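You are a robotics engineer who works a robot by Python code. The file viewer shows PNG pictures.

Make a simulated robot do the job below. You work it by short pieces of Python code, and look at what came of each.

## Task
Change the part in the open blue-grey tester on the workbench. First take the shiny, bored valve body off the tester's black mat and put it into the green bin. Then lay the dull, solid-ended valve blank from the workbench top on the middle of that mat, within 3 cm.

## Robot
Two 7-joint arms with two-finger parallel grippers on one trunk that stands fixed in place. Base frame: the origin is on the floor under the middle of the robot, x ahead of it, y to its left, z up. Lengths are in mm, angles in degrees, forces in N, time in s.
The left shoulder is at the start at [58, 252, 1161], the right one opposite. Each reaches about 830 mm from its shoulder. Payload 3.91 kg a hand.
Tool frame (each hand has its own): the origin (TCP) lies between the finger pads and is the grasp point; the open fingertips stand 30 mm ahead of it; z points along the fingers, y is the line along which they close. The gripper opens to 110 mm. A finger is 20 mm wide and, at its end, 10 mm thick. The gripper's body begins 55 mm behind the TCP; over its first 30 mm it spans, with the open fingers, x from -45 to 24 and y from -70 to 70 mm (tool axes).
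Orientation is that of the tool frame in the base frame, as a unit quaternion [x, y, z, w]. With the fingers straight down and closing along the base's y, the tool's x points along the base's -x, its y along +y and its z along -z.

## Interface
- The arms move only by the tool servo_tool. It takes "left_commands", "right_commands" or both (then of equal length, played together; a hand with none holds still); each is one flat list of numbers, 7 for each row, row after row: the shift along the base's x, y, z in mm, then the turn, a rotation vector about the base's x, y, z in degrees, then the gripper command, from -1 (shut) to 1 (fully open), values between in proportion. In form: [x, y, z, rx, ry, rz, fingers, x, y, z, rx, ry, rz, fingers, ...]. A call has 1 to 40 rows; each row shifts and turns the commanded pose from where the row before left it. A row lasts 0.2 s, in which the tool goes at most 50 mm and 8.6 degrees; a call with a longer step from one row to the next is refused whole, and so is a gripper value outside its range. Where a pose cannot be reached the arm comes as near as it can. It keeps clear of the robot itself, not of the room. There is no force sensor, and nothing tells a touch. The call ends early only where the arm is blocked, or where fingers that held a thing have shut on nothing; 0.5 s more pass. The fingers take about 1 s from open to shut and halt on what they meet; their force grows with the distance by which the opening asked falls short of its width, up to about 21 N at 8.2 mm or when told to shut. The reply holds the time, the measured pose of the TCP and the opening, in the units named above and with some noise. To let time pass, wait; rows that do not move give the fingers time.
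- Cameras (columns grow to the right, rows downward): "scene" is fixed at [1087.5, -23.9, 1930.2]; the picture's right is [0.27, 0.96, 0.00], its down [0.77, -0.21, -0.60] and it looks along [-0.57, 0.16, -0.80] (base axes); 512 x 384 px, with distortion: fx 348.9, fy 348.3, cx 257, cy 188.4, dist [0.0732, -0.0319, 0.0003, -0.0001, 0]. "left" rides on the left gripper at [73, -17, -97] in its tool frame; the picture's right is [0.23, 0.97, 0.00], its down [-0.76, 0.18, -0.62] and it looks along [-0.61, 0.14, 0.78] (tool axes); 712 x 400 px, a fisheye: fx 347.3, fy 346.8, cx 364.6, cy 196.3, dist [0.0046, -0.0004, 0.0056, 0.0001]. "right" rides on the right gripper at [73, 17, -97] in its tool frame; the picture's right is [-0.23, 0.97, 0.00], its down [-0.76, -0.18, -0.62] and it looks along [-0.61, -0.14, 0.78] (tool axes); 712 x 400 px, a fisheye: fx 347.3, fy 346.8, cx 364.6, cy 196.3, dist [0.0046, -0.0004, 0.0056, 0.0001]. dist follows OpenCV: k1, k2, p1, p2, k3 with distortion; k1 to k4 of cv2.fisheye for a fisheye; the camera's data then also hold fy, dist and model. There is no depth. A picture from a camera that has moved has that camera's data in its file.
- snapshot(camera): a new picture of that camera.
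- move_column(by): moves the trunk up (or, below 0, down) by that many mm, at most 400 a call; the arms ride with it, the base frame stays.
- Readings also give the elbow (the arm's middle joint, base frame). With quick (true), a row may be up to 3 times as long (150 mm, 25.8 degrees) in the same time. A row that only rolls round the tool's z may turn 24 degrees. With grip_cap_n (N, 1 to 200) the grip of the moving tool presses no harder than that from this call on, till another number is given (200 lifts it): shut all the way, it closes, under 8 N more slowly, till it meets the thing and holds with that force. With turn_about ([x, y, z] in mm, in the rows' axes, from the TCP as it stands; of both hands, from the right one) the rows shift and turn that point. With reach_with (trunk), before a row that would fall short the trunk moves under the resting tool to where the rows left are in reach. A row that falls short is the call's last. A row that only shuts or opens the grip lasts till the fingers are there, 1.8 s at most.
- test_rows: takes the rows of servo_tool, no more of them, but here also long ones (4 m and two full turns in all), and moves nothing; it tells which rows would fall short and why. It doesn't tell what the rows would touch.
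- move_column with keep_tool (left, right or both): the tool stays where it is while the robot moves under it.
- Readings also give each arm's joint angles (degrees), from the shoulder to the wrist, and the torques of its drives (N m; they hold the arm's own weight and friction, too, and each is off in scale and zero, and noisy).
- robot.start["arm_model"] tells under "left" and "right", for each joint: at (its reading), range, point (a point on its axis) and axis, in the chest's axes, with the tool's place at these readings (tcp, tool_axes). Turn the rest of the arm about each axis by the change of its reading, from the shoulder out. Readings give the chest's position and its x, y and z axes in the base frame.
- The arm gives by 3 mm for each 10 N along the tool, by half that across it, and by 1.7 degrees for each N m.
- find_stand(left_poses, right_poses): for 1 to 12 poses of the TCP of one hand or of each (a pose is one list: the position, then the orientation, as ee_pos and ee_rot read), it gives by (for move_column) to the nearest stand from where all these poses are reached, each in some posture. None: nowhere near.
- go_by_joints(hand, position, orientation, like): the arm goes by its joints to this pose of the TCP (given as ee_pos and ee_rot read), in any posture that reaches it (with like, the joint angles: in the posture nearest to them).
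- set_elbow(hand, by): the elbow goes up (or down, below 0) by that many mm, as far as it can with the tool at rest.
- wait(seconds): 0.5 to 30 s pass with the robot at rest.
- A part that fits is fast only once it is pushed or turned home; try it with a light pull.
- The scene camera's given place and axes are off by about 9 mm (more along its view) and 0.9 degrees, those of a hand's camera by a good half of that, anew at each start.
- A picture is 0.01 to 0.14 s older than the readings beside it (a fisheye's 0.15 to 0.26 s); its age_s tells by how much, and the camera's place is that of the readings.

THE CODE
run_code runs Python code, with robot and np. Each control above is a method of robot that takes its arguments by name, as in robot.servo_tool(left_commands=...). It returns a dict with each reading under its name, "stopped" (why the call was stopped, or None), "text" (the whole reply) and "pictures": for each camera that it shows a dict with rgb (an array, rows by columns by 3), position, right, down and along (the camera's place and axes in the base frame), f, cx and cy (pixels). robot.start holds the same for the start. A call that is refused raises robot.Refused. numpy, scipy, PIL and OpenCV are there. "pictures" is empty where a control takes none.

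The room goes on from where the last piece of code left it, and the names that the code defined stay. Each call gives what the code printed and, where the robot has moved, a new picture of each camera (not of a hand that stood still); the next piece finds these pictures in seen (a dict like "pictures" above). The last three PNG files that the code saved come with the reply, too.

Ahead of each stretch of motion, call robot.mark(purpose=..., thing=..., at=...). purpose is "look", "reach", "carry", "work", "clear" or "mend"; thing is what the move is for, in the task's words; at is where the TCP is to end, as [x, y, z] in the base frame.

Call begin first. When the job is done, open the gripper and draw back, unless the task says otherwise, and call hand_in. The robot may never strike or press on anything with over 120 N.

Request:
begin()

```text
The code runs in /workdir/runs/start0.
t: 0.0
left_ee_pos: [412.4, 449.3, 1219.0]
left_ee_rot: [0.0, 1.0, -0.001, 0.001]
left_gripper_width: 110.0
left_joint angles: [14.9, 124.9, 23.5, 95.0, 125.6, -97.0, 17.7]
left_joint torques: [13.56, 8.7, 4.33, -4.74, -0.01, 0.21, 0.0]
left_elbow: [116.1, 517.9, 1353.8]
right_ee_pos: [419.8, -345.1, 1266.2]
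right_ee_rot: [0.0, 1.0, 0.001, 0.0]
right_gripper_width: 110.2
right_joint angles: [3.4, 130.8, 46.6, 95.1, 130.3, -102.2, 33.7]
right_joint torques: [10.45, 8.45, 6.67, -4.11, 0.01, 0.06, 0.01]
right_elbow: [158.3, -490.3, 1373.0]
trunk travel left (down, up): [-423.0, 92.0]
chest position: [39.6, -0.3, 1170.1]
chest axes: [[0.9109, 0.0002, -0.4126], [-0.0002, 1.0, 0.0], [0.4126, 0.0001, 0.9109]]
at 0 s; pictures: scene, right, left
```

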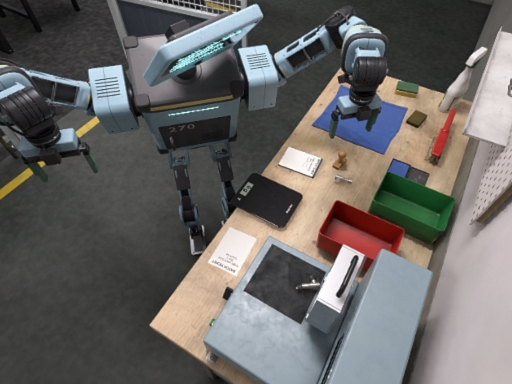

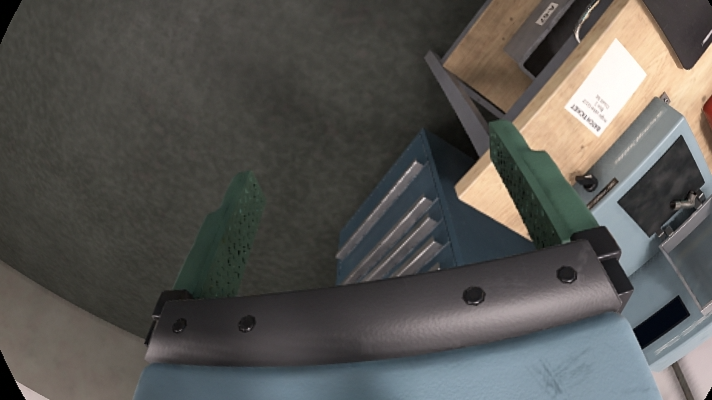

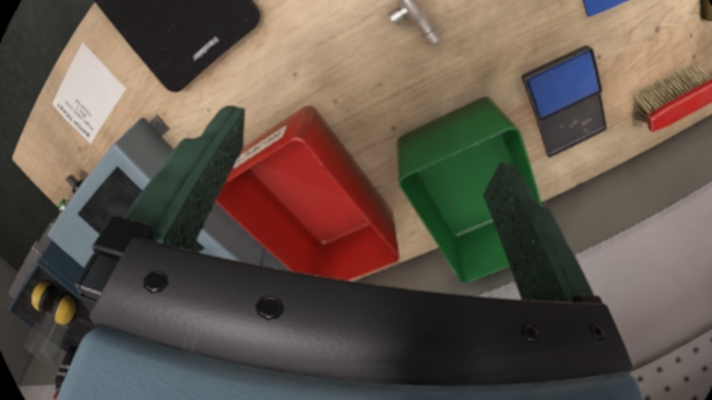

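```python
import numpy as np, cv2
from PIL import Image
S=robot.start
print(S.keys())
for k,p in S['pictures'].items():
    print(k,{a:b for a,b in p.items() if a!='rgb'},p['rgb'].shape)
print(S['arm_model'])
def crop(p,box,s,name):
    im=Image.fromarray(p['rgb']).crop(box)
    im=im.resize((im.width*s,im.height*s),Image.BICUBIC); im.save(name)
crop(S['pictures']['scene'],(140,60,512,384),3,'a.png')
crop(S['pictures']['scene'],(230,220,400,350),7,'b.png')
crop(S['pictures']['right'],(540,70,712,300),5,'c.png')
```

```text
dict_keys(['stopped', 'text', 't', 'left_ee_pos', 'left_ee_rot', 'left_gripper_width', 'left_joint angles', 'left_joint torques', 'left_elbow', 'right_ee_pos', 'right_ee_rot', 'right_gripper_width', 'right_joint angles', 'right_joint torques', 'right_elbow', 'trunk travel left (down, up)', 'chest position', 'chest axes', 'pictures', 'arm_model'])
scene {'position': array([1087.5,  -23.9, 1930.2]), 'right': array([0.2669, 0.9637, 0.    ]), 'down': array([ 0.7738, -0.2143, -0.596 ]), 'along': array([-0.5744,  0.1591, -0.803 ]), 'f': 348.9, 'cx': 257.0, 'cy': 188.4, 'fy': 348.3, 'dist': array([ 0.0732, -0.0319,  0.0003, -0.0001,  0.    ]), 'model': 'radial', 'age_s': 0.097} (384, 512, 3)
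right {'position': array([ 346.6, -326.3, 1364.5]), 'right': array([2.272e-01, 9.739e-01, 7.000e-04]), 'down': array([ 0.7614, -0.178 ,  0.6234]), 'along': array([ 0.6072, -0.1411, -0.782 ]), 'f': 347.3, 'cx': 364.6, 'cy': 196.3, 'fy': 346.8, 'dist': array([ 0.0046, -0.0004,  0.0056,  0.0001]), 'model': 'fisheye', 'age_s': 0.162} (400, 712, 3)
left {'position': array([ 341.1,  432.2, 1316.8]), 'right': array([-2.293e-01,  9.734e-01, -7.000e-04]), 'down': array([0.7611, 0.1797, 0.6232]), 'along': array([ 0.6067,  0.1423, -0.7821]), 'f': 347.3, 'cx': 364.6, 'cy': 196.3, 'fy': 346.8, 'dist': array([ 0.0046, -0.0004,  0.0056,  0.0001]), 'model': 'fisheye', 'age_s': 0.22} (400, 712, 3)
{'left': {'at': [14.95, 124.91, 23.55, 95.04, 125.57, -97.02, 17.66], 'range': [[-66.0, 170.0], [-23.0, 147.0], [-147.0, 147.0], [2.0, 144.0], [-164.0, 164.0], [-115.0, 115.0], [-172.0, 172.0]], 'point': [[20.0, 182.0, 0.0], [20.0, 252.0, 0.0], [5.3, 333.9, 55.2], [-5.1, 518.1, 200.6], [72.3, 512.5, 267.9], [241.8, 449.9, 372.9], [264.5, 449.9, 322.8]], 'axis': [[0.0, -1.0, 0.0], [0.9662, 0.0, 0.2579], [0.1476, -0.8201, -0.5529], [0.5799, 0.5246, -0.6233], [-0.8111, 0.2997, -0.5023], [-0.275, -0.9533, -0.1249], [-0.4133, -0.0001, 0.9106]], 'slides': [False, False, False, False, False, False, False], 'tcp': [320.3, 449.9, 199.9], 'tool_axes': [[-0.9106, -0.0014, -0.4133], [-0.0013, 1.0, -0.0005], [0.4133, 0.0001, -0.9106]]}, 'right': {'at': [3.4, 130.79, 46.64, 95.14, 130.27, -102.23, 33.67], 'range': [[-66.0, 170.0], [-23.0, 147.0], [-147.0, 147.0], [2.0, 144.0], [-164.0, 164.0], [-115.0, 115.0], [-172.0, 172.0]], 'point': [[20.0, -182.0, 0.0], [20.0, -252.0, 0.0], [16.1, -327.6, 65.1], [26.7, -489.7, 234.8], [91.5, -457.9, 307.9], [228.1, -344.8, 418.4], [250.8, -344.8, 368.4]], 'axis': [[0.0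, -1.0, 0.0], [-0.9982, 0.0, -0.0593], [-0.0387, -0.7571, 0.6522], [-0.7566, 0.4485, 0.4757], [0.6535, 0.541, 0.5293], [0.5043, -0.8327, 0.2285], [0.4131, 0.0003, -0.9107]], 'slides': [False, False, False, False, False, False, False], 'tcp': [306.6, -344.8, 245.4], 'tool_axes': [[-0.9107, 0.0009, -0.4131], [0.0006, 1.0, 0.0007], [0.4131, 0.0003, -0.9107]]}}
at 0 s; pictures: a.png, b.png, c.png
```

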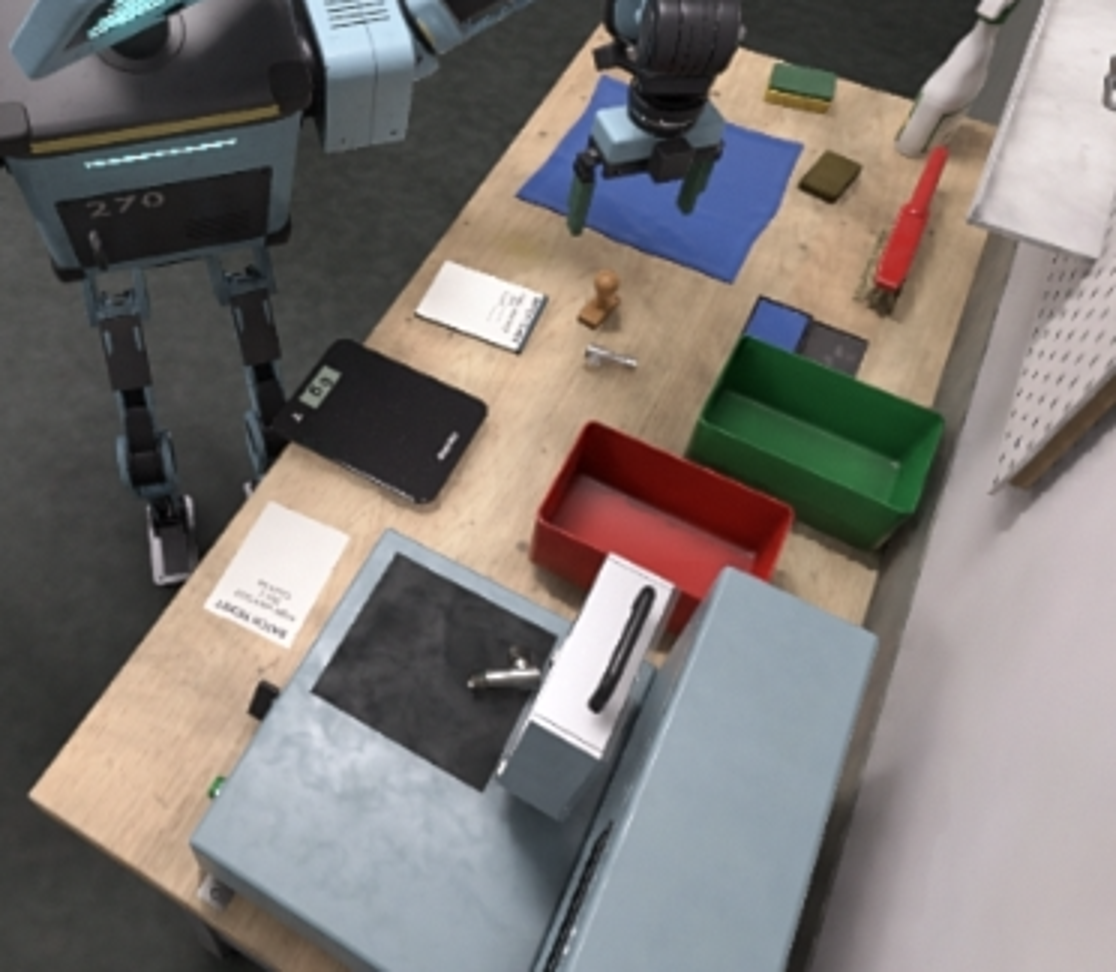

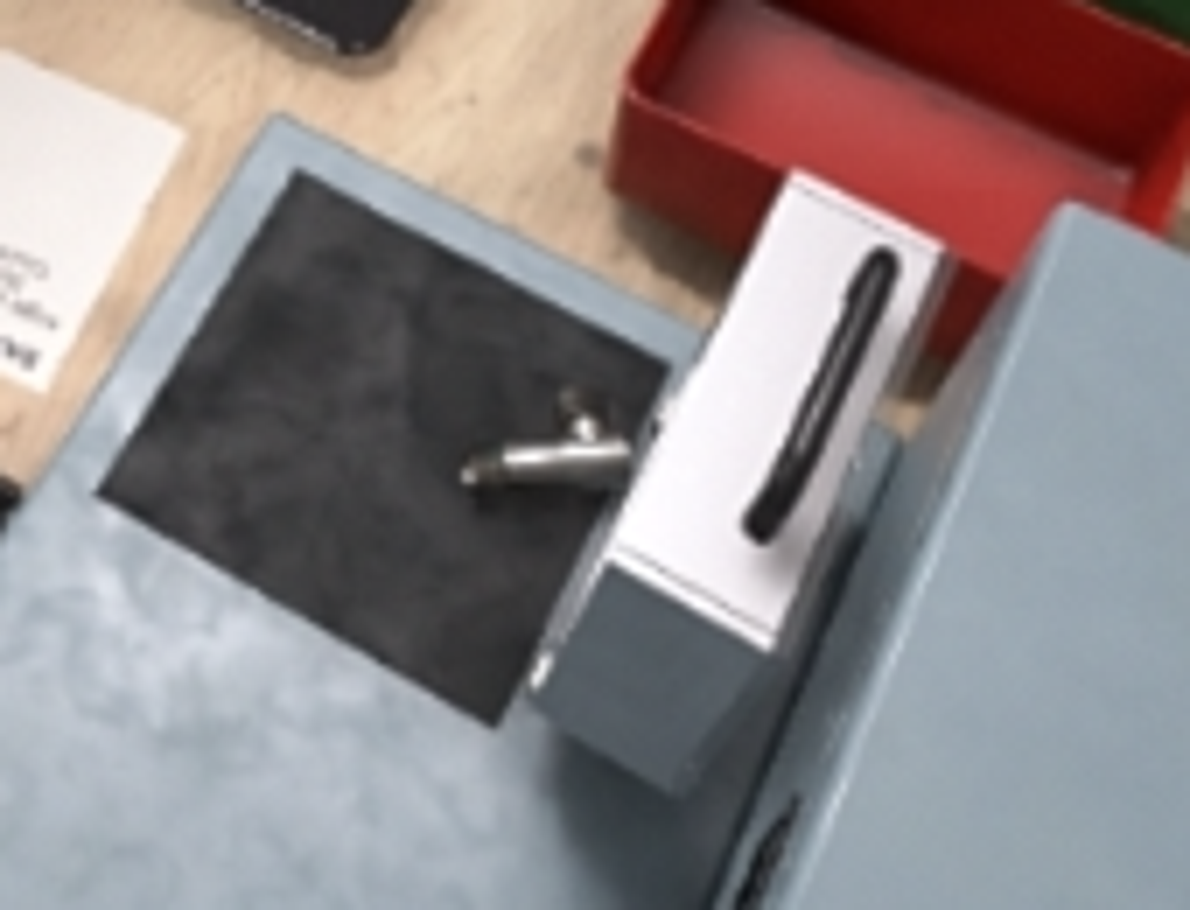

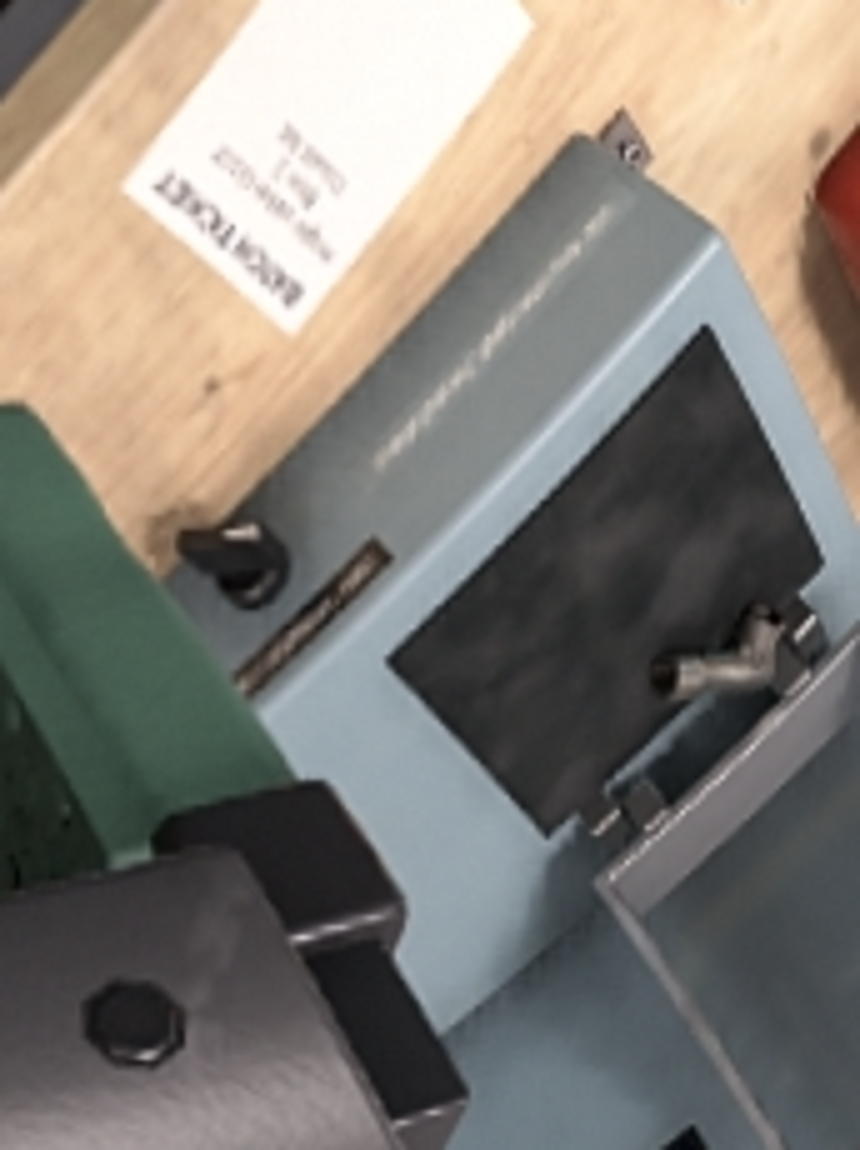

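```python
from scipy.spatial.transform import Rotation as R
def KD(p):
    return np.array([[p['f'],0,p['cx']],[0,p['fy'],p['cy']],[0,0,1.]]),np.array(p['dist'],float)
def Rc(p): return np.array([p['right'],p['down'],p['along']]).T
def ray(p,u,v):
    K,D=KD(p); a=np.array([[[u,v]]],float)
    n=(cv2.fisheye.undistortPoints(a,K,D) if p['model']=='fisheye' else cv2.undistortPoints(a,K,D))[0,0]
    d=Rc(p)@np.array([n[0],n[1],1]); return np.array(p['position'],float),d/np.linalg.norm(d)
def proj(p,X):
    K,D=KD(p); X=np.atleast_2d(np.array(X,float)); c=(X-p['position'])@Rc(p)
    if p['model']=='fisheye': r=cv2.fisheye.projectPoints(c[None],np.zeros(3),np.zeros(3),K,D)[0]
    else: r=cv2.projectPoints(c,np.zeros(3),np.zeros(3),K,D)[0]
    return r.reshape(-1,2)
def onz(p,u,v,z):
    o,d=ray(p,u,v); return o+d*(z-o[2])/d[2]
def tri(*obs):
    A=np.zeros((3,3));b=np.zeros(3);rs=[]
    for p,u,v in obs:
        o,d=ray(p,u,v);M=np.eye(3)-np.outer(d,d);A+=M;b+=M@o;rs.append((M,o))
    X=np.linalg.solve(A,b)
    return X.round(1),[round(float(np.linalg.norm(M@(X-o))),1) for M,o in rs]
np.set_printoptions(suppress=True,precision=2)
P0=S['pictures'];sc,rr,ll=P0['scene'],P0['right'],P0['left']
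def b(x,y): return (sc,230+(x+.5)/7-.5,220+(y+.5)/7-.5)
def c(x,y): return (rr,540+(x+.5)/5-.5,70+(y+.5)/5-.5)
def a(x,y): return (sc,140+(x+.5)/3-.5,60+(y+.5)/3-.5)
print('mat FL',tri(b(297,168),c(706,322)))
print('mat FR',tri(b(94,493),c(386,660)))
print('mat BR',tri(b(497,728),c(548,840)))
print('mat BL',tri(b(672,365),c(826,565)))
print('ticket',tri(a(289,648),c(293,336)),tri(a(204,606),c(122,188)),tri(a(350,536),c(535,22)))
print('valve tip',tri(b(468,474),c(660,676)))
crop(ll,(0,0,360,260),4,'a.png')
crop(ll,(340,0,712,300),4,'b.png')
crop(rr,(520,0,712,400),3,'c.png')
```

```text
mat FL (array([628.7, 147. , 987.2]), [5.4, 5.4])
mat FR (array([743.9,  27.4, 991.2]), [5.9, 5.9])
mat BR (array([868.6, 149.8, 995.3]), [4.5, 4.5])
mat BL (array([753.7, 267.8, 992. ]), [3.2, 3.2])
ticket (array([663.9,  22.2, 906.1]), [6.6, 6.6]) (array([595.8, -54.4, 906.3]), [8.2, 8.2]) (array([554.8, 118.2, 902.1]), [5.7, 5.7])
valve tip (array([ 778.7,  170.1, 1001.7]), [4.6, 4.6])
at 0 s; pictures: a.png, b.png, c.png
```

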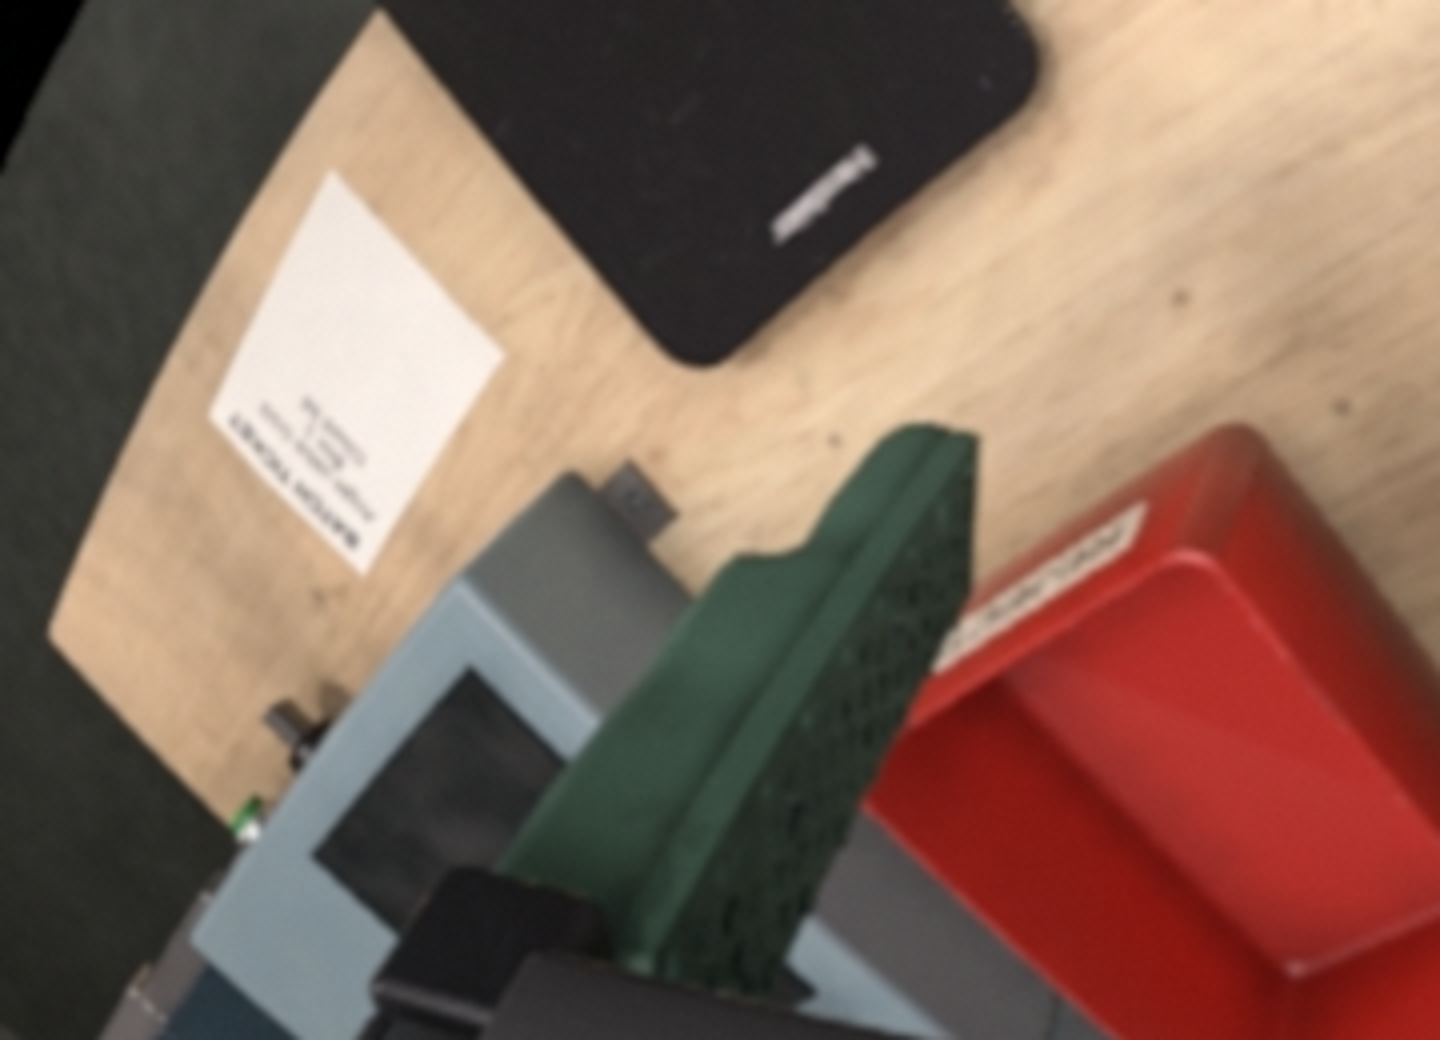

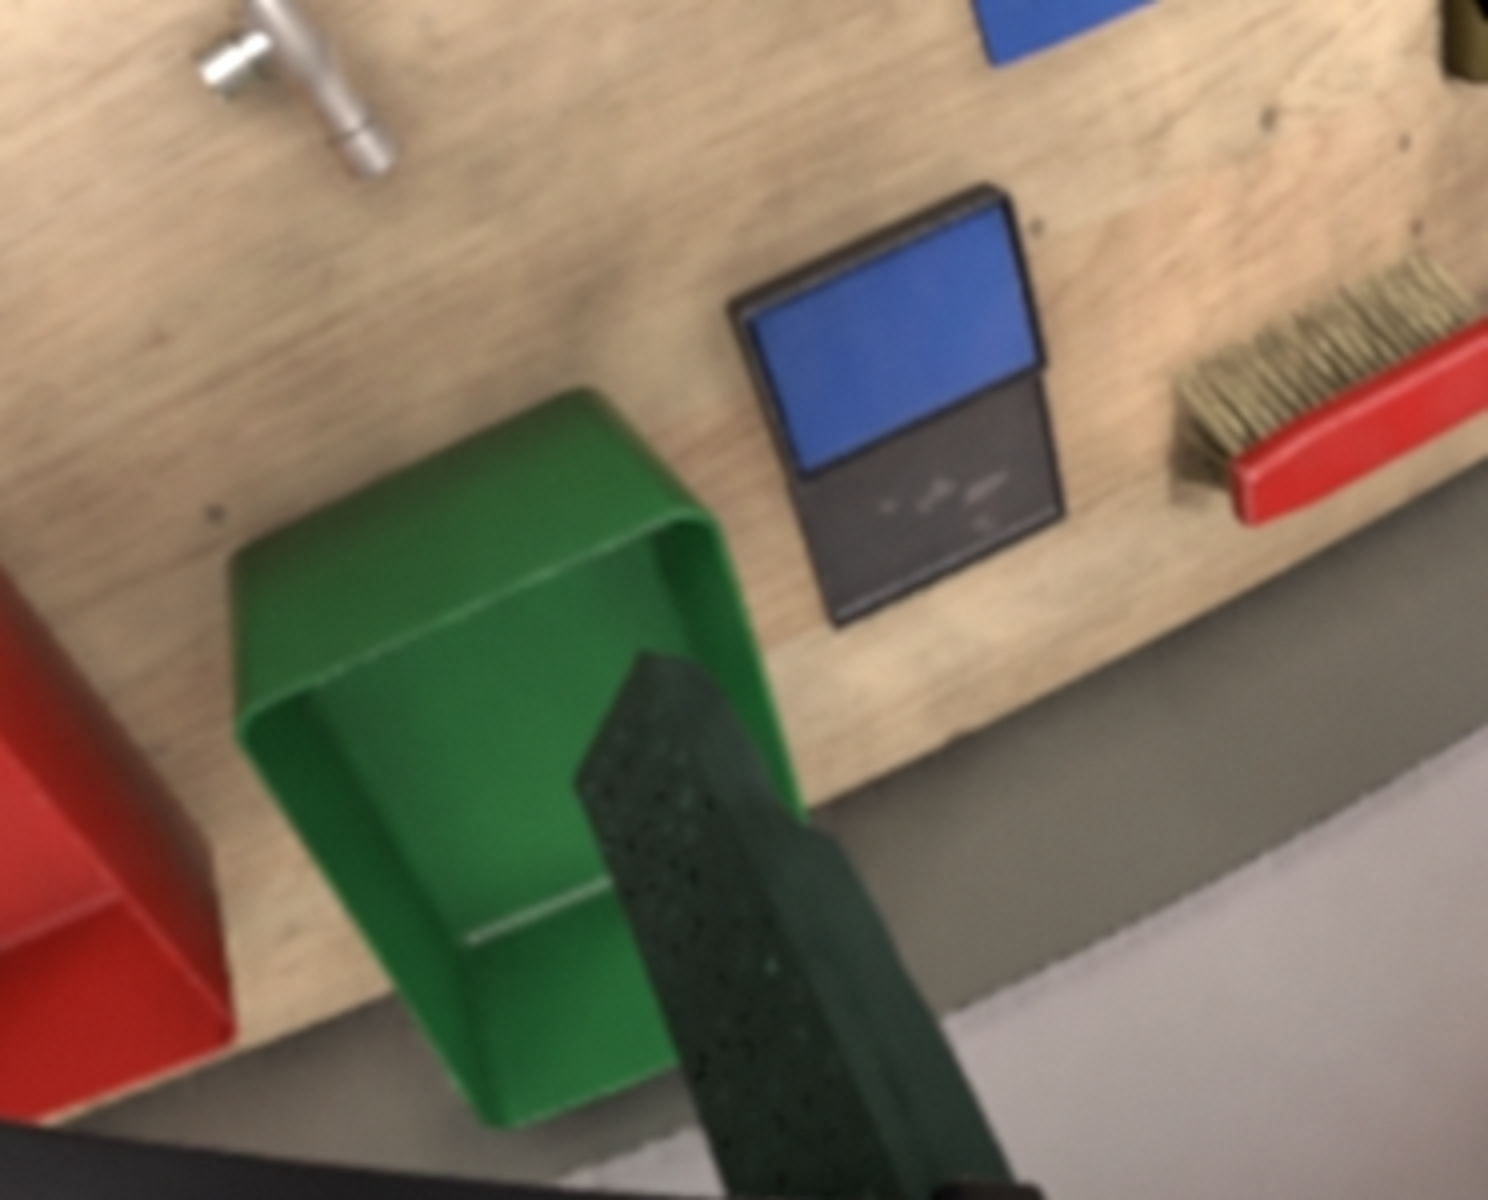

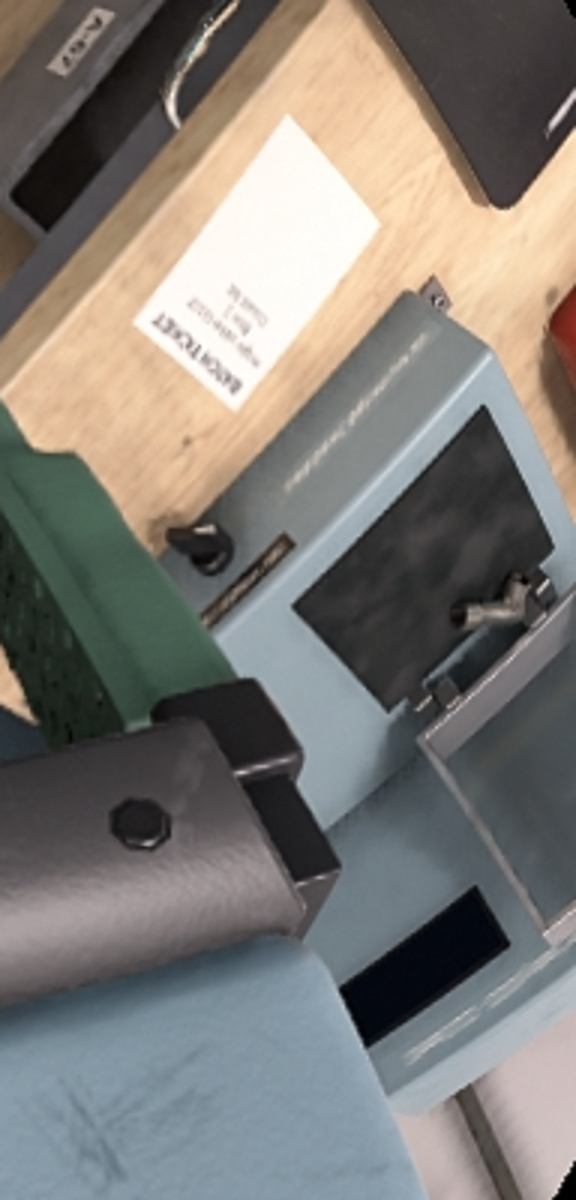

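```python
def avg(cam,n=6):
    ps=[robot.snapshot(camera=cam)['pictures'][cam] for _ in range(n)]
    p=dict(ps[-1]); p['rgb']=np.mean([q['rgb'].astype(float) for q in ps],0).round().astype(np.uint8)
    for k in('position','right','down','along'): p[k]=np.mean([q[k] for q in ps],0)
    return p
sc=avg('scene');rr=avg('right',4);ll=avg('left',4)
def gcrop(p,box,s,name,pts=None,gamma=1,step=10):
    x0,y0,x1,y1=box
    im=p['rgb'][y0:y1,x0:x1]
    im=(255*(im/255.)**gamma).astype(np.uint8)
    im=cv2.resize(im,None,fx=s,fy=s,interpolation=cv2.INTER_CUBIC).copy()
    for x in range((x0//step+1)*step,x1,step):
        X=int((x-x0+.5)*s); cv2.line(im,(X,0),(X,8),(255,255,0),1); cv2.putText(im,str(x),(X-12,20),0,.4,(255,255,0),1)
    for y in range((y0//step+1)*step,y1,step):
        Y=int((y-y0+.5)*s); cv2.line(im,(0,Y),(8,Y),(255,255,0),1); cv2.putText(im,str(y),(10,Y+4),0,.4,(255,255,0),1)
    if pts is not None:
        for u,v in pts: cv2.circle(im,(int((u-x0+.5)*s),int((v-y0+.5)*s)),3,(255,0,255),-1)
    Image.fromarray(im).save(name)
    return lambda x,y:(p,x0+(x+.5)/s-.5,y0+(y+.5)/s-.5)
A=gcrop(sc,(310,100,480,260),7,'a.png')
B=gcrop(sc,(140,190,440,384),5,'b.png')
C=gcrop(rr,(640,160,712,340),7,'c.png',gamma=.8)
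```

```text
at 0 s; pictures: a.png, b.png, c.png
```

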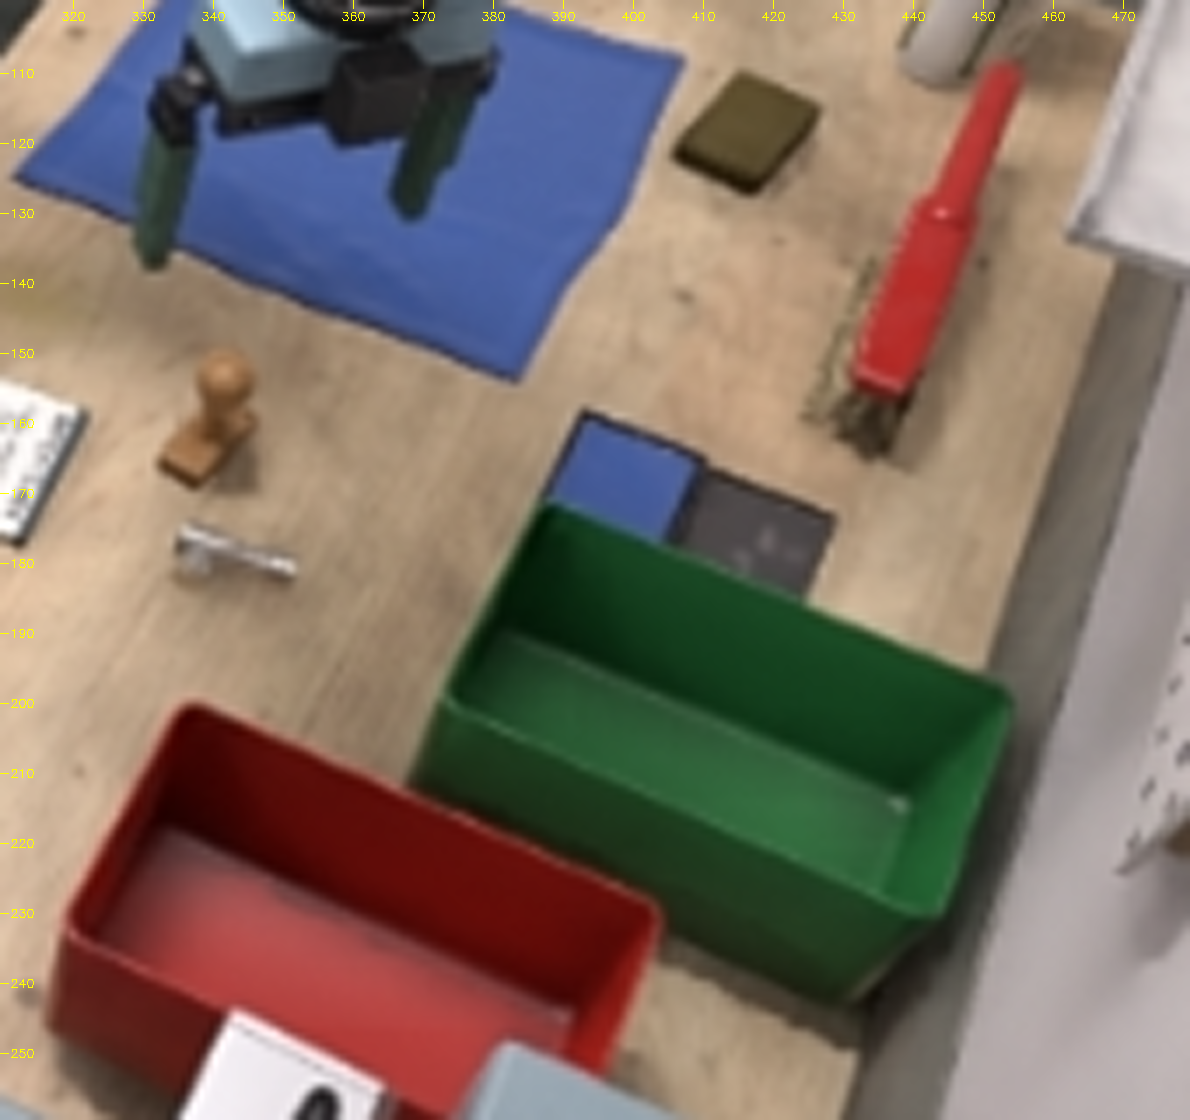

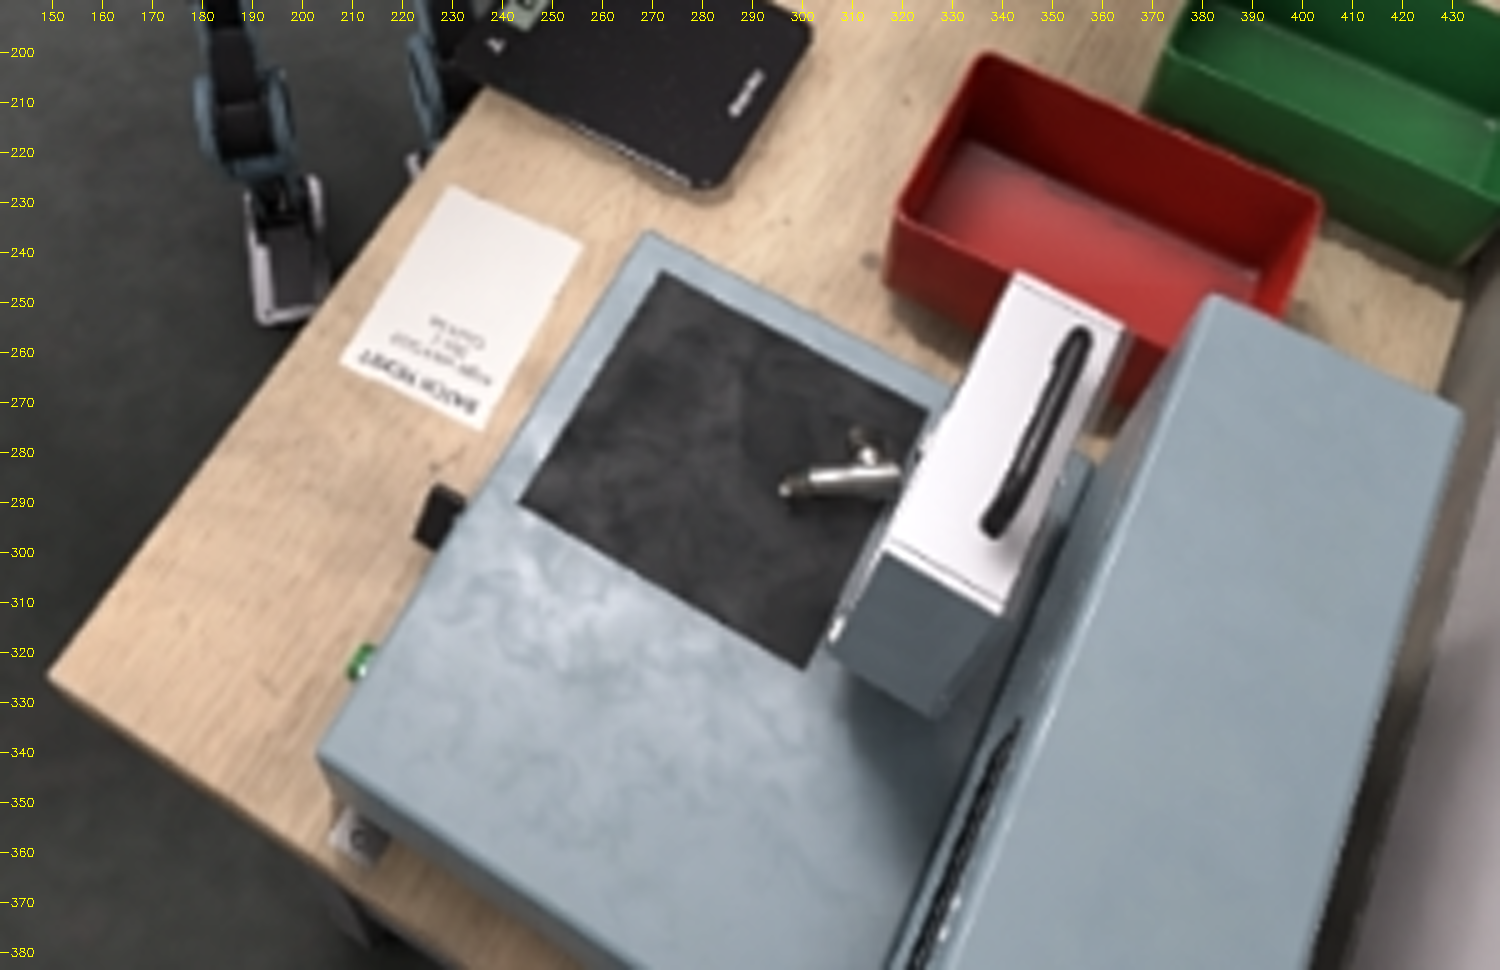

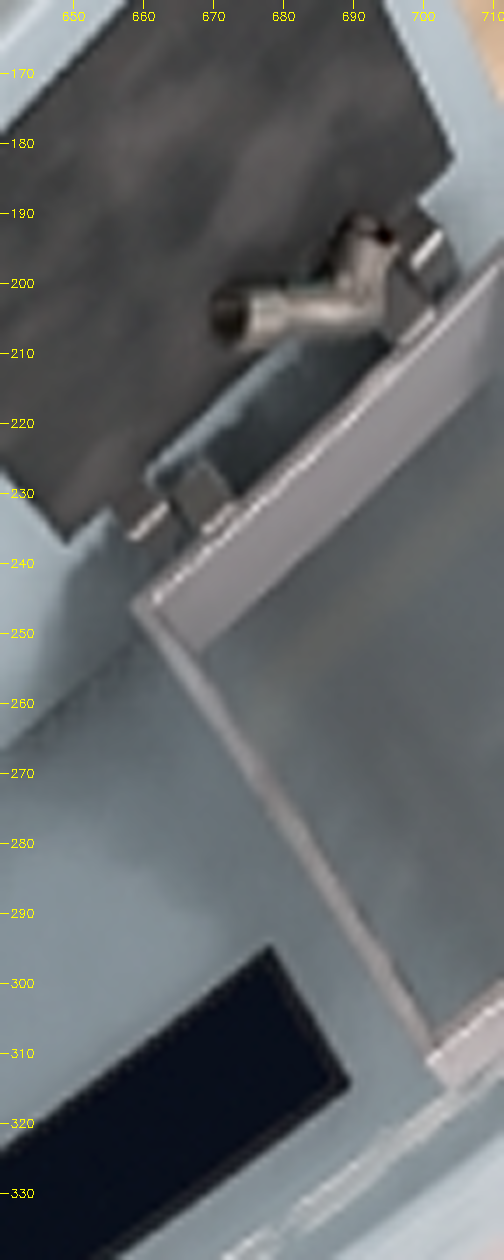

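```python
from scipy.optimize import least_squares
sc['cam']='scene';rr['cam']='right';ll['cam']='left'
def mk(p,x0,y0,s): return lambda x,y:(p,x0+(x+.5)/s-.5,y0+(y+.5)/s-.5)
L1=mk(ll,0,0,4);L2=mk(ll,340,0,4);R1=mk(rr,540,70,5);R2=mk(rr,520,0,3)
OBS={
't1':[B(484,432),R1(293,336),L1(364,577)],
't2':[B(339,361),R1(122,188),L1(207,414)],
't3':[B(584,245),R1(535,22),L1(507,354)],
't4':[B(450,183),R2(288,114),L1(331,168)],
'corner':[B(46,677),L1(47,634),(rr,455,187.5)],
'mFL':[B(661,268),R1(706,322),L1(470,664)],
'mFR':[B(517,502),R1(386,660),L1(310,857)],
'mBR':[B(805,671),C(66,545)],
'mBL':[B(931,409),C(455,155)],
'cloth':[A(520,383),L2(995,68)],
'ink1':[A(836,516),L2(1065,517)],
'ink2':[A(585,407),L2(1005,190)],
'knot1':[A(684,294),L2(1270,120)],
'knot2':[B(906,100),L1(1180,297)],
'knot3':[B(436,467),L1(319,597),R1(211,385)],
'lidTR':[B(882,550),C(428,1062)],
'g1':[A(443,700),L2(240,728)],
'g2':[A(545,502),L2(712,510)],
'g3':[A(936,917),L2(492,1128)],
}
ONTABLE=['t1','t2','t3','t4','corner','knot1','knot2','knot3']
KNOWN=[(A(152,266),[412.4,389.3,1189]),(A(410,217),[412.4,509.3,1189])]
CAMS=['scene','right','left']
CORR={k:np.zeros(6) for k in CAMS}
def cor(p,C_=None):
    c=(C_ or CORR)[p['cam']]; q=dict(p); M=Rc(p)
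    q['position']=np.array(p['position'])+M@c[:3]; M2=M@R.from_rotvec(np.radians(c[3:])).as_matrix()
    q['right'],q['down'],q['along']=M2.T; return q
def BA():
    names=list(OBS); X0=np.array([tri(*OBS[n])[0] for n in names])
    def f(x):
        Cc={k:x[6*i:6*i+6] for i,k in enumerate(CAMS)}; X=x[20:].reshape(-1,3); r=[]
        for n,Xi in zip(names,X):
            for p,u,v in OBS[n]: r+=list((proj(cor(p,Cc),Xi)[0]-[u,v])/(2. if n[0] in 'gl' else .6))
            if n in ONTABLE: r.append((Xi[2]-x[18])/.7)
            if n[0]=='m': r.append((Xi[2]-x[19])/.3)
        for (p,u,v),Xi in KNOWN: r+=list((proj(cor(p,Cc),Xi)[0]-[u,v])/1.5)
        for k in CAMS:
            s=np.array([5,5,8,.55,.55,.55])*(1 if k=='scene' else .55); r+=list(Cc[k]/s)
        return np.array(r)
    o=least_squares(f,np.r_[np.zeros(18),900,990,X0.ravel()],loss='soft_l1')
    for i,k in enumerate(CAMS): CORR[k]=o.x[6*i:6*i+6]; print(k,CORR[k])
    print('table,mat',o.x[18:20],'cost',o.cost)
    PT={}
    for n,Xi in zip(names,o.x[20:].reshape(-1,3)):
        PT[n]=Xi; print(n,Xi,[round(float(np.linalg.norm(proj(cor(p),Xi)[0]-[u,v])),1) for p,u,v in OBS[n]])
    return PT
PT=BA()
def Z(o,z): return onz(cor(o[0]),o[1],o[2],z).round(1)
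def T(*os): return tri(*[(cor(p),u,v) for p,u,v in os])
D=gcrop(sc,(0,100,130,200),8,'a.png',pts=proj(cor(sc),[[419.8,-405,1236],[419.8,-285,1236]]))
E=gcrop(sc,(285,262,335,305),20,'b.png',gamma=.7)
F=gcrop(sc,(325,160,365,195),20,'c.png')
```

```text
scene [ -0.5   -6.68 -22.37   0.05  -0.24  -0.6 ]
right [  0.91  -1.3  -11.52   0.46   0.1   -0.24]
left [-4.39 -0.97  0.61  0.08 -0.24 -0.12]
table,mat [904.38 990.92] cost 31.561296590142184
t1 [657.79  24.95 904.55] [0.2, 0.2, 0.3]
t2 [588.51 -54.3  904.78] [0.3, 1.1, 0.5]
t3 [546.15 120.76 904.19] [0.2, 0.2, 0.2]
t4 [478.34  41.88 904.54] [0.5, 0.4, 0.2]
corner [ 733.62 -249.26  903.52] [0.6, 0.7, 9.1]
mFL [619.6  149.63 990.84] [0.1, 0.6, 0.4]
mFR [739.15  30.66 990.97] [0.2, 0.3, 0.5]
mBR [865.82 157.36 990.96] [0.4, 0.7]
mBL [745.38 275.98 990.9 ] [0.3, 0.2]
cloth [307.96 710.42 905.96] [0.1, 0.0]
ink1 [443.37 824.75 910.76] [0.2, 0.1]
ink2 [343.8  725.07 917.8 ] [0.6, 0.2]
knot1 [268.64 835.37 904.44] [0.4, 0.1]
knot2 [492.16 372.12 904.4 ] [0.1, 0.0]
knot3 [673.14  -8.25 904.39] [0.2, 0.1, 0.1]
lidTR [ 871.2   170.79 1185.99] [1.0, 1.0]
g1 [ 554.6   516.06 1002.82] [0.5, 0.2]
g2 [ 455.35  620.15 1001.51] [0.7, 0.2]
g3 [ 714.07  667.76 1000.19] [0.6, 0.3]
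at 0 s; pictures: a.png, b.png, c.png
```

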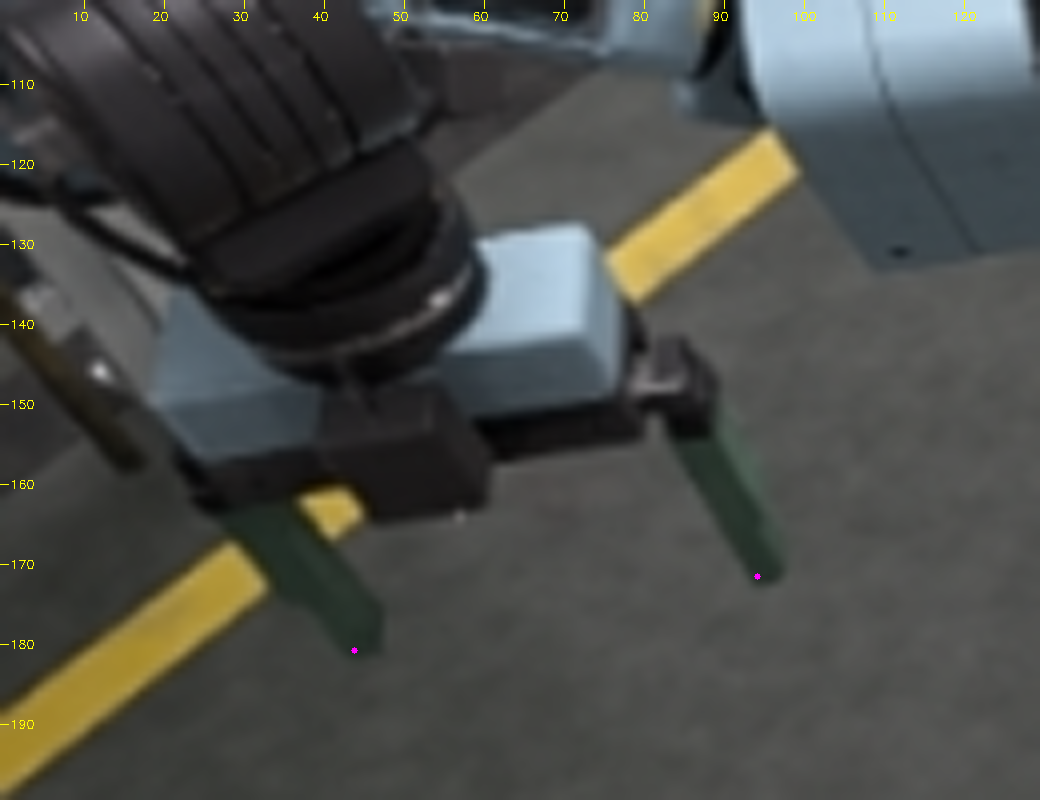

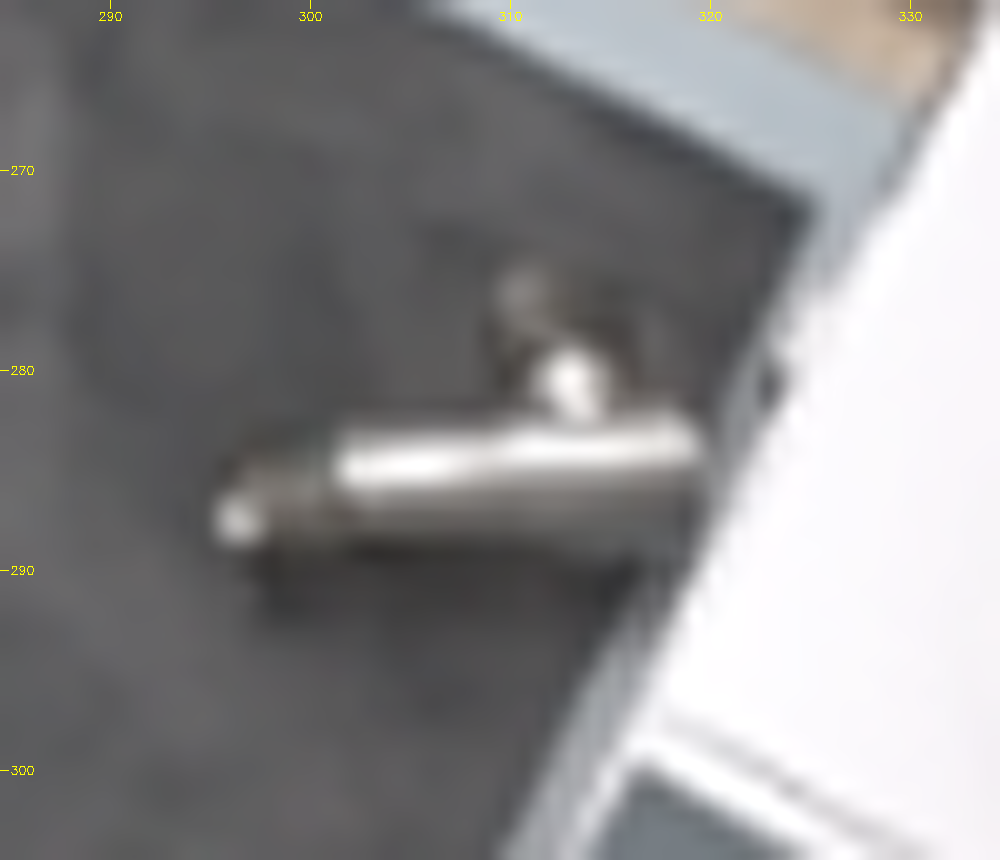

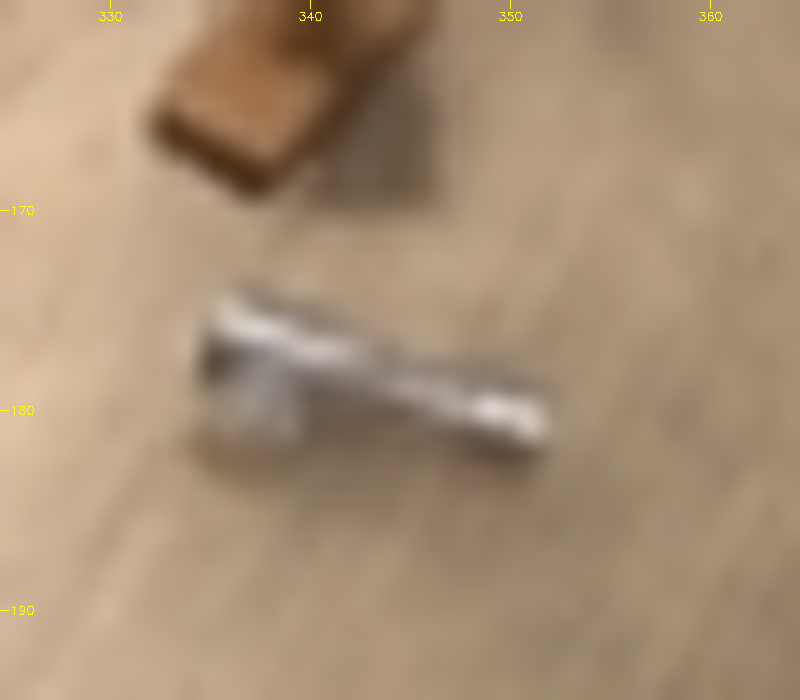

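```python
OBS['corner']=OBS['corner'][:2]
KNOWN+=[(D(360,651),[419.8,-405.1,1236.2]),(D(764,577),[419.8,-285.1,1236.2])]
PT=BA()
zt=PT['t1'][2];zm=PT['mFL'][2]
print('valve tip',Z(E(222,497),zm+9),Z(C(228,320),zm+9),T(E(222,497),C(228,320)))
print('valve back',Z(E(705,480),zm+10),'junction',Z(E(575,485),zm+10),'branch end',Z(E(555,275),zm+10),Z(C(372,232),zm+10))
print('blank tip',Z(F(548,428),zt+9),Z(L2(378,166),zt+9),T(F(548,428),L2(378,166)),'back',Z(F(212,335),zt+10),'branch',Z(L2(208,80),zt+10),Z(F(245,420),zt+10),'junc',Z(L2(287,35),zt+10))
print('stamp',Z(A(195,487),zt),Z(A(160,465),zt),Z(A(255,430),zt),[Z(A(226,372),zt+h) for h in(50,60,70)])
zl=PT['lidTR'][2]
print('lid top',Z(B(882,550),zl),Z(B(1016,268),zl),Z(B(1001,616),zl-10),Z(B(1125,324),zl-10))
print('lid bottom R',T(B(832,648),C(133,602)))
print('hinge',T(B(836,630),C(148,522)),T(B(925,440),C(428,248)))
print('tower top',[Z(B(1210,292),z) for z in(1100,1150,1200)])
print('shelf corner',[Z(A(1068,238),z) for z in(1200,1300,1400,1500)])
print('green',[Z(o,1001) for o in(A(443,700),A(545,502),A(936,917),A(1015,692))])
print('red',[Z(o,1001) for o in(A(185,702),A(65,920),A(662,908))])
```

```text
scene [ -0.26  -4.2  -23.45   0.21  -0.28  -0.65]
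right [  0.    -1.13 -13.42   0.59   0.04   0.  ]
left [-4.56 -0.73 -1.39  0.06 -0.19 -0.22]
table,mat [906.23 992.39] cost 13.887877375646026
t1 [657.72  24.56 906.26] [0.3, 0.1, 0.2]
t2 [588.52 -54.72 906.54] [0.2, 0.5, 0.4]
t3 [546.   120.52 906.04] [0.3, 0.2, 0.2]
t4 [478.1   41.7  906.46] [0.4, 0.2, 0.2]
corner [ 735.2  -247.63  906.  ] [0.2, 0.4]
mFL [619.82 149.17 992.31] [0.1, 0.5, 0.4]
mFR [739.49  30.1  992.41] [0.1, 0.4, 0.7]
mBR [866.17 156.55 992.43] [0.2, 0.5]
mBL [746.08 275.3  992.39] [0.1, 0.1]
cloth [306.56 709.97 907.31] [0.1, 0.0]
ink1 [441.87 824.77 911.94] [0.2, 0.1]
ink2 [342.39 724.73 919.1 ] [0.6, 0.2]
knot1 [267.08 834.44 906.28] [0.2, 0.1]
knot2 [491.47 371.81 906.21] [0.1, 0.0]
knot3 [673.05  -8.64 906.08] [0.1, 0.2, 0.4]
lidTR [ 872.35  169.73 1187.63] [0.8, 0.7]
g1 [ 553.99  516.08 1003.93] [0.6, 0.2]
g2 [ 454.32  620.18 1002.6 ] [0.8, 0.2]
g3 [ 713.22  668.1  1001.44] [0.4, 0.2]
valve tip [ 769.8  174.1 1001.3] [ 777.   180.  1001.3] (array([ 771.4,  173.2, 1006.2]), [0.2, 0.2])
valve back [ 784.6  240.  1002.3] junction [ 780.8  222.2 1002.3] branch end [ 751.2  230.3 1002.3] [ 756.9  232.5 1002.3]
blank tip [405.3 527.4 915.3] [409.7 524.1 915.3] (array([409.1, 523.5, 921. ]), [0.8, 0.8]) back [369.2 475.  916.3] branch [398.1 469.7 916.3] [389.9 473.1 916.3] junc [379.4 487.6 916.3]
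stamp [331.2 502.1 906.3] [311.2 489.5 906.3] [300.6 551.  906.3] [array([295.4, 525. , 956.3]), array([303.5, 519.4, 966.3]), array([311.5, 513.9, 976.3])]
lid top [ 873.4  168.3 1187.6] [ 760.1  280.5 1187.6] [ 909.9  210.5 1177.6] [ 796.5  323.  1177.6]
lid bottom R (array([ 866. ,  167. , 1020.8]), [1.0, 1.0])
hinge (array([ 852.7,  177.1, 1004.3]), [0.7, 0.7]) (array([ 767.2,  261. , 1005.1]), [0.2, 0.2])
tower top [array([ 760.2,  410.1, 1100. ]), array([ 780. ,  384.4, 1150. ]), array([ 799.8,  358.7, 1200. ])]
shelf corner [array([ 511.8,  762.8, 1200. ]), array([ 589.8,  657.7, 1300. ]), array([ 667.7,  552.6, 1400. ]), array([ 745.7,  447.5, 1500. ])]
green [array([ 552.4,  515.5, 1001. ]), array([ 454.1,  618.3, 1001. ]), array([ 712.6,  669.6, 1001. ]), array([ 614.4,  772.6, 1001. ])]
red [array([ 523.1,  398.1, 1001. ]), array([ 619.9,  300.9, 1001. ]), array([ 679.4,  557.5, 1001. ])]
at 0 s; pictures: none, as the robot has not moved
```

```python
R0=R.from_quat([0,1,0,0])
def ori(yaw,tilt=0,roll=0):
    # fingers lean forward along heading yaw by tilt; roll about the heading axis
    return R.from_euler('z',yaw,degrees=True)*R.from_euler('x',roll,degrees=True)*R.from_euler('y',-tilt,degrees=True)*R0
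def pose_tip(tip,o): return np.array(tip,float)-30*o.apply([0,0,1])
def PZ(tip,o): return [float(x) for x in np.r_[pose_tip(tip,o),o.as_quat()]]
print(ori(78,30,10).apply([0,0,1]))
for yaw,t,ro in[(78,25,0),(78,35,0),(78,45,0),(78,30,8),(78,30,15),(70,35,0),(70,35,8)]:
    o=ori(yaw,t,ro)
    r=robot.find_stand(left_poses=[PZ([777,202,1000],o),PZ([765,180,1060],o)])
    print(yaw,t,ro,r['text'])
for n,tip,o in[('bin',[565,625,935],ori(60)),('blank',[395,505,909],ori(50)),('mat',[743,153,995],ori(20)),('mat tilt',[743,153,998],ori(20,20))]:
    print(n,robot.find_stand(left_poses=[PZ(tip,o)])['text'])
```

```text
[-0.04  0.52 -0.85]
78 25 0 by: None
78 35 0 by: None
78 45 0 by: None
78 30 8 by: None
78 30 15 by: None
70 35 0 by: None
70 35 8 by: None
bin by: None
blank by: 0.0
mat by: None
mat tilt by: None
at 0 s; pictures: scene
```

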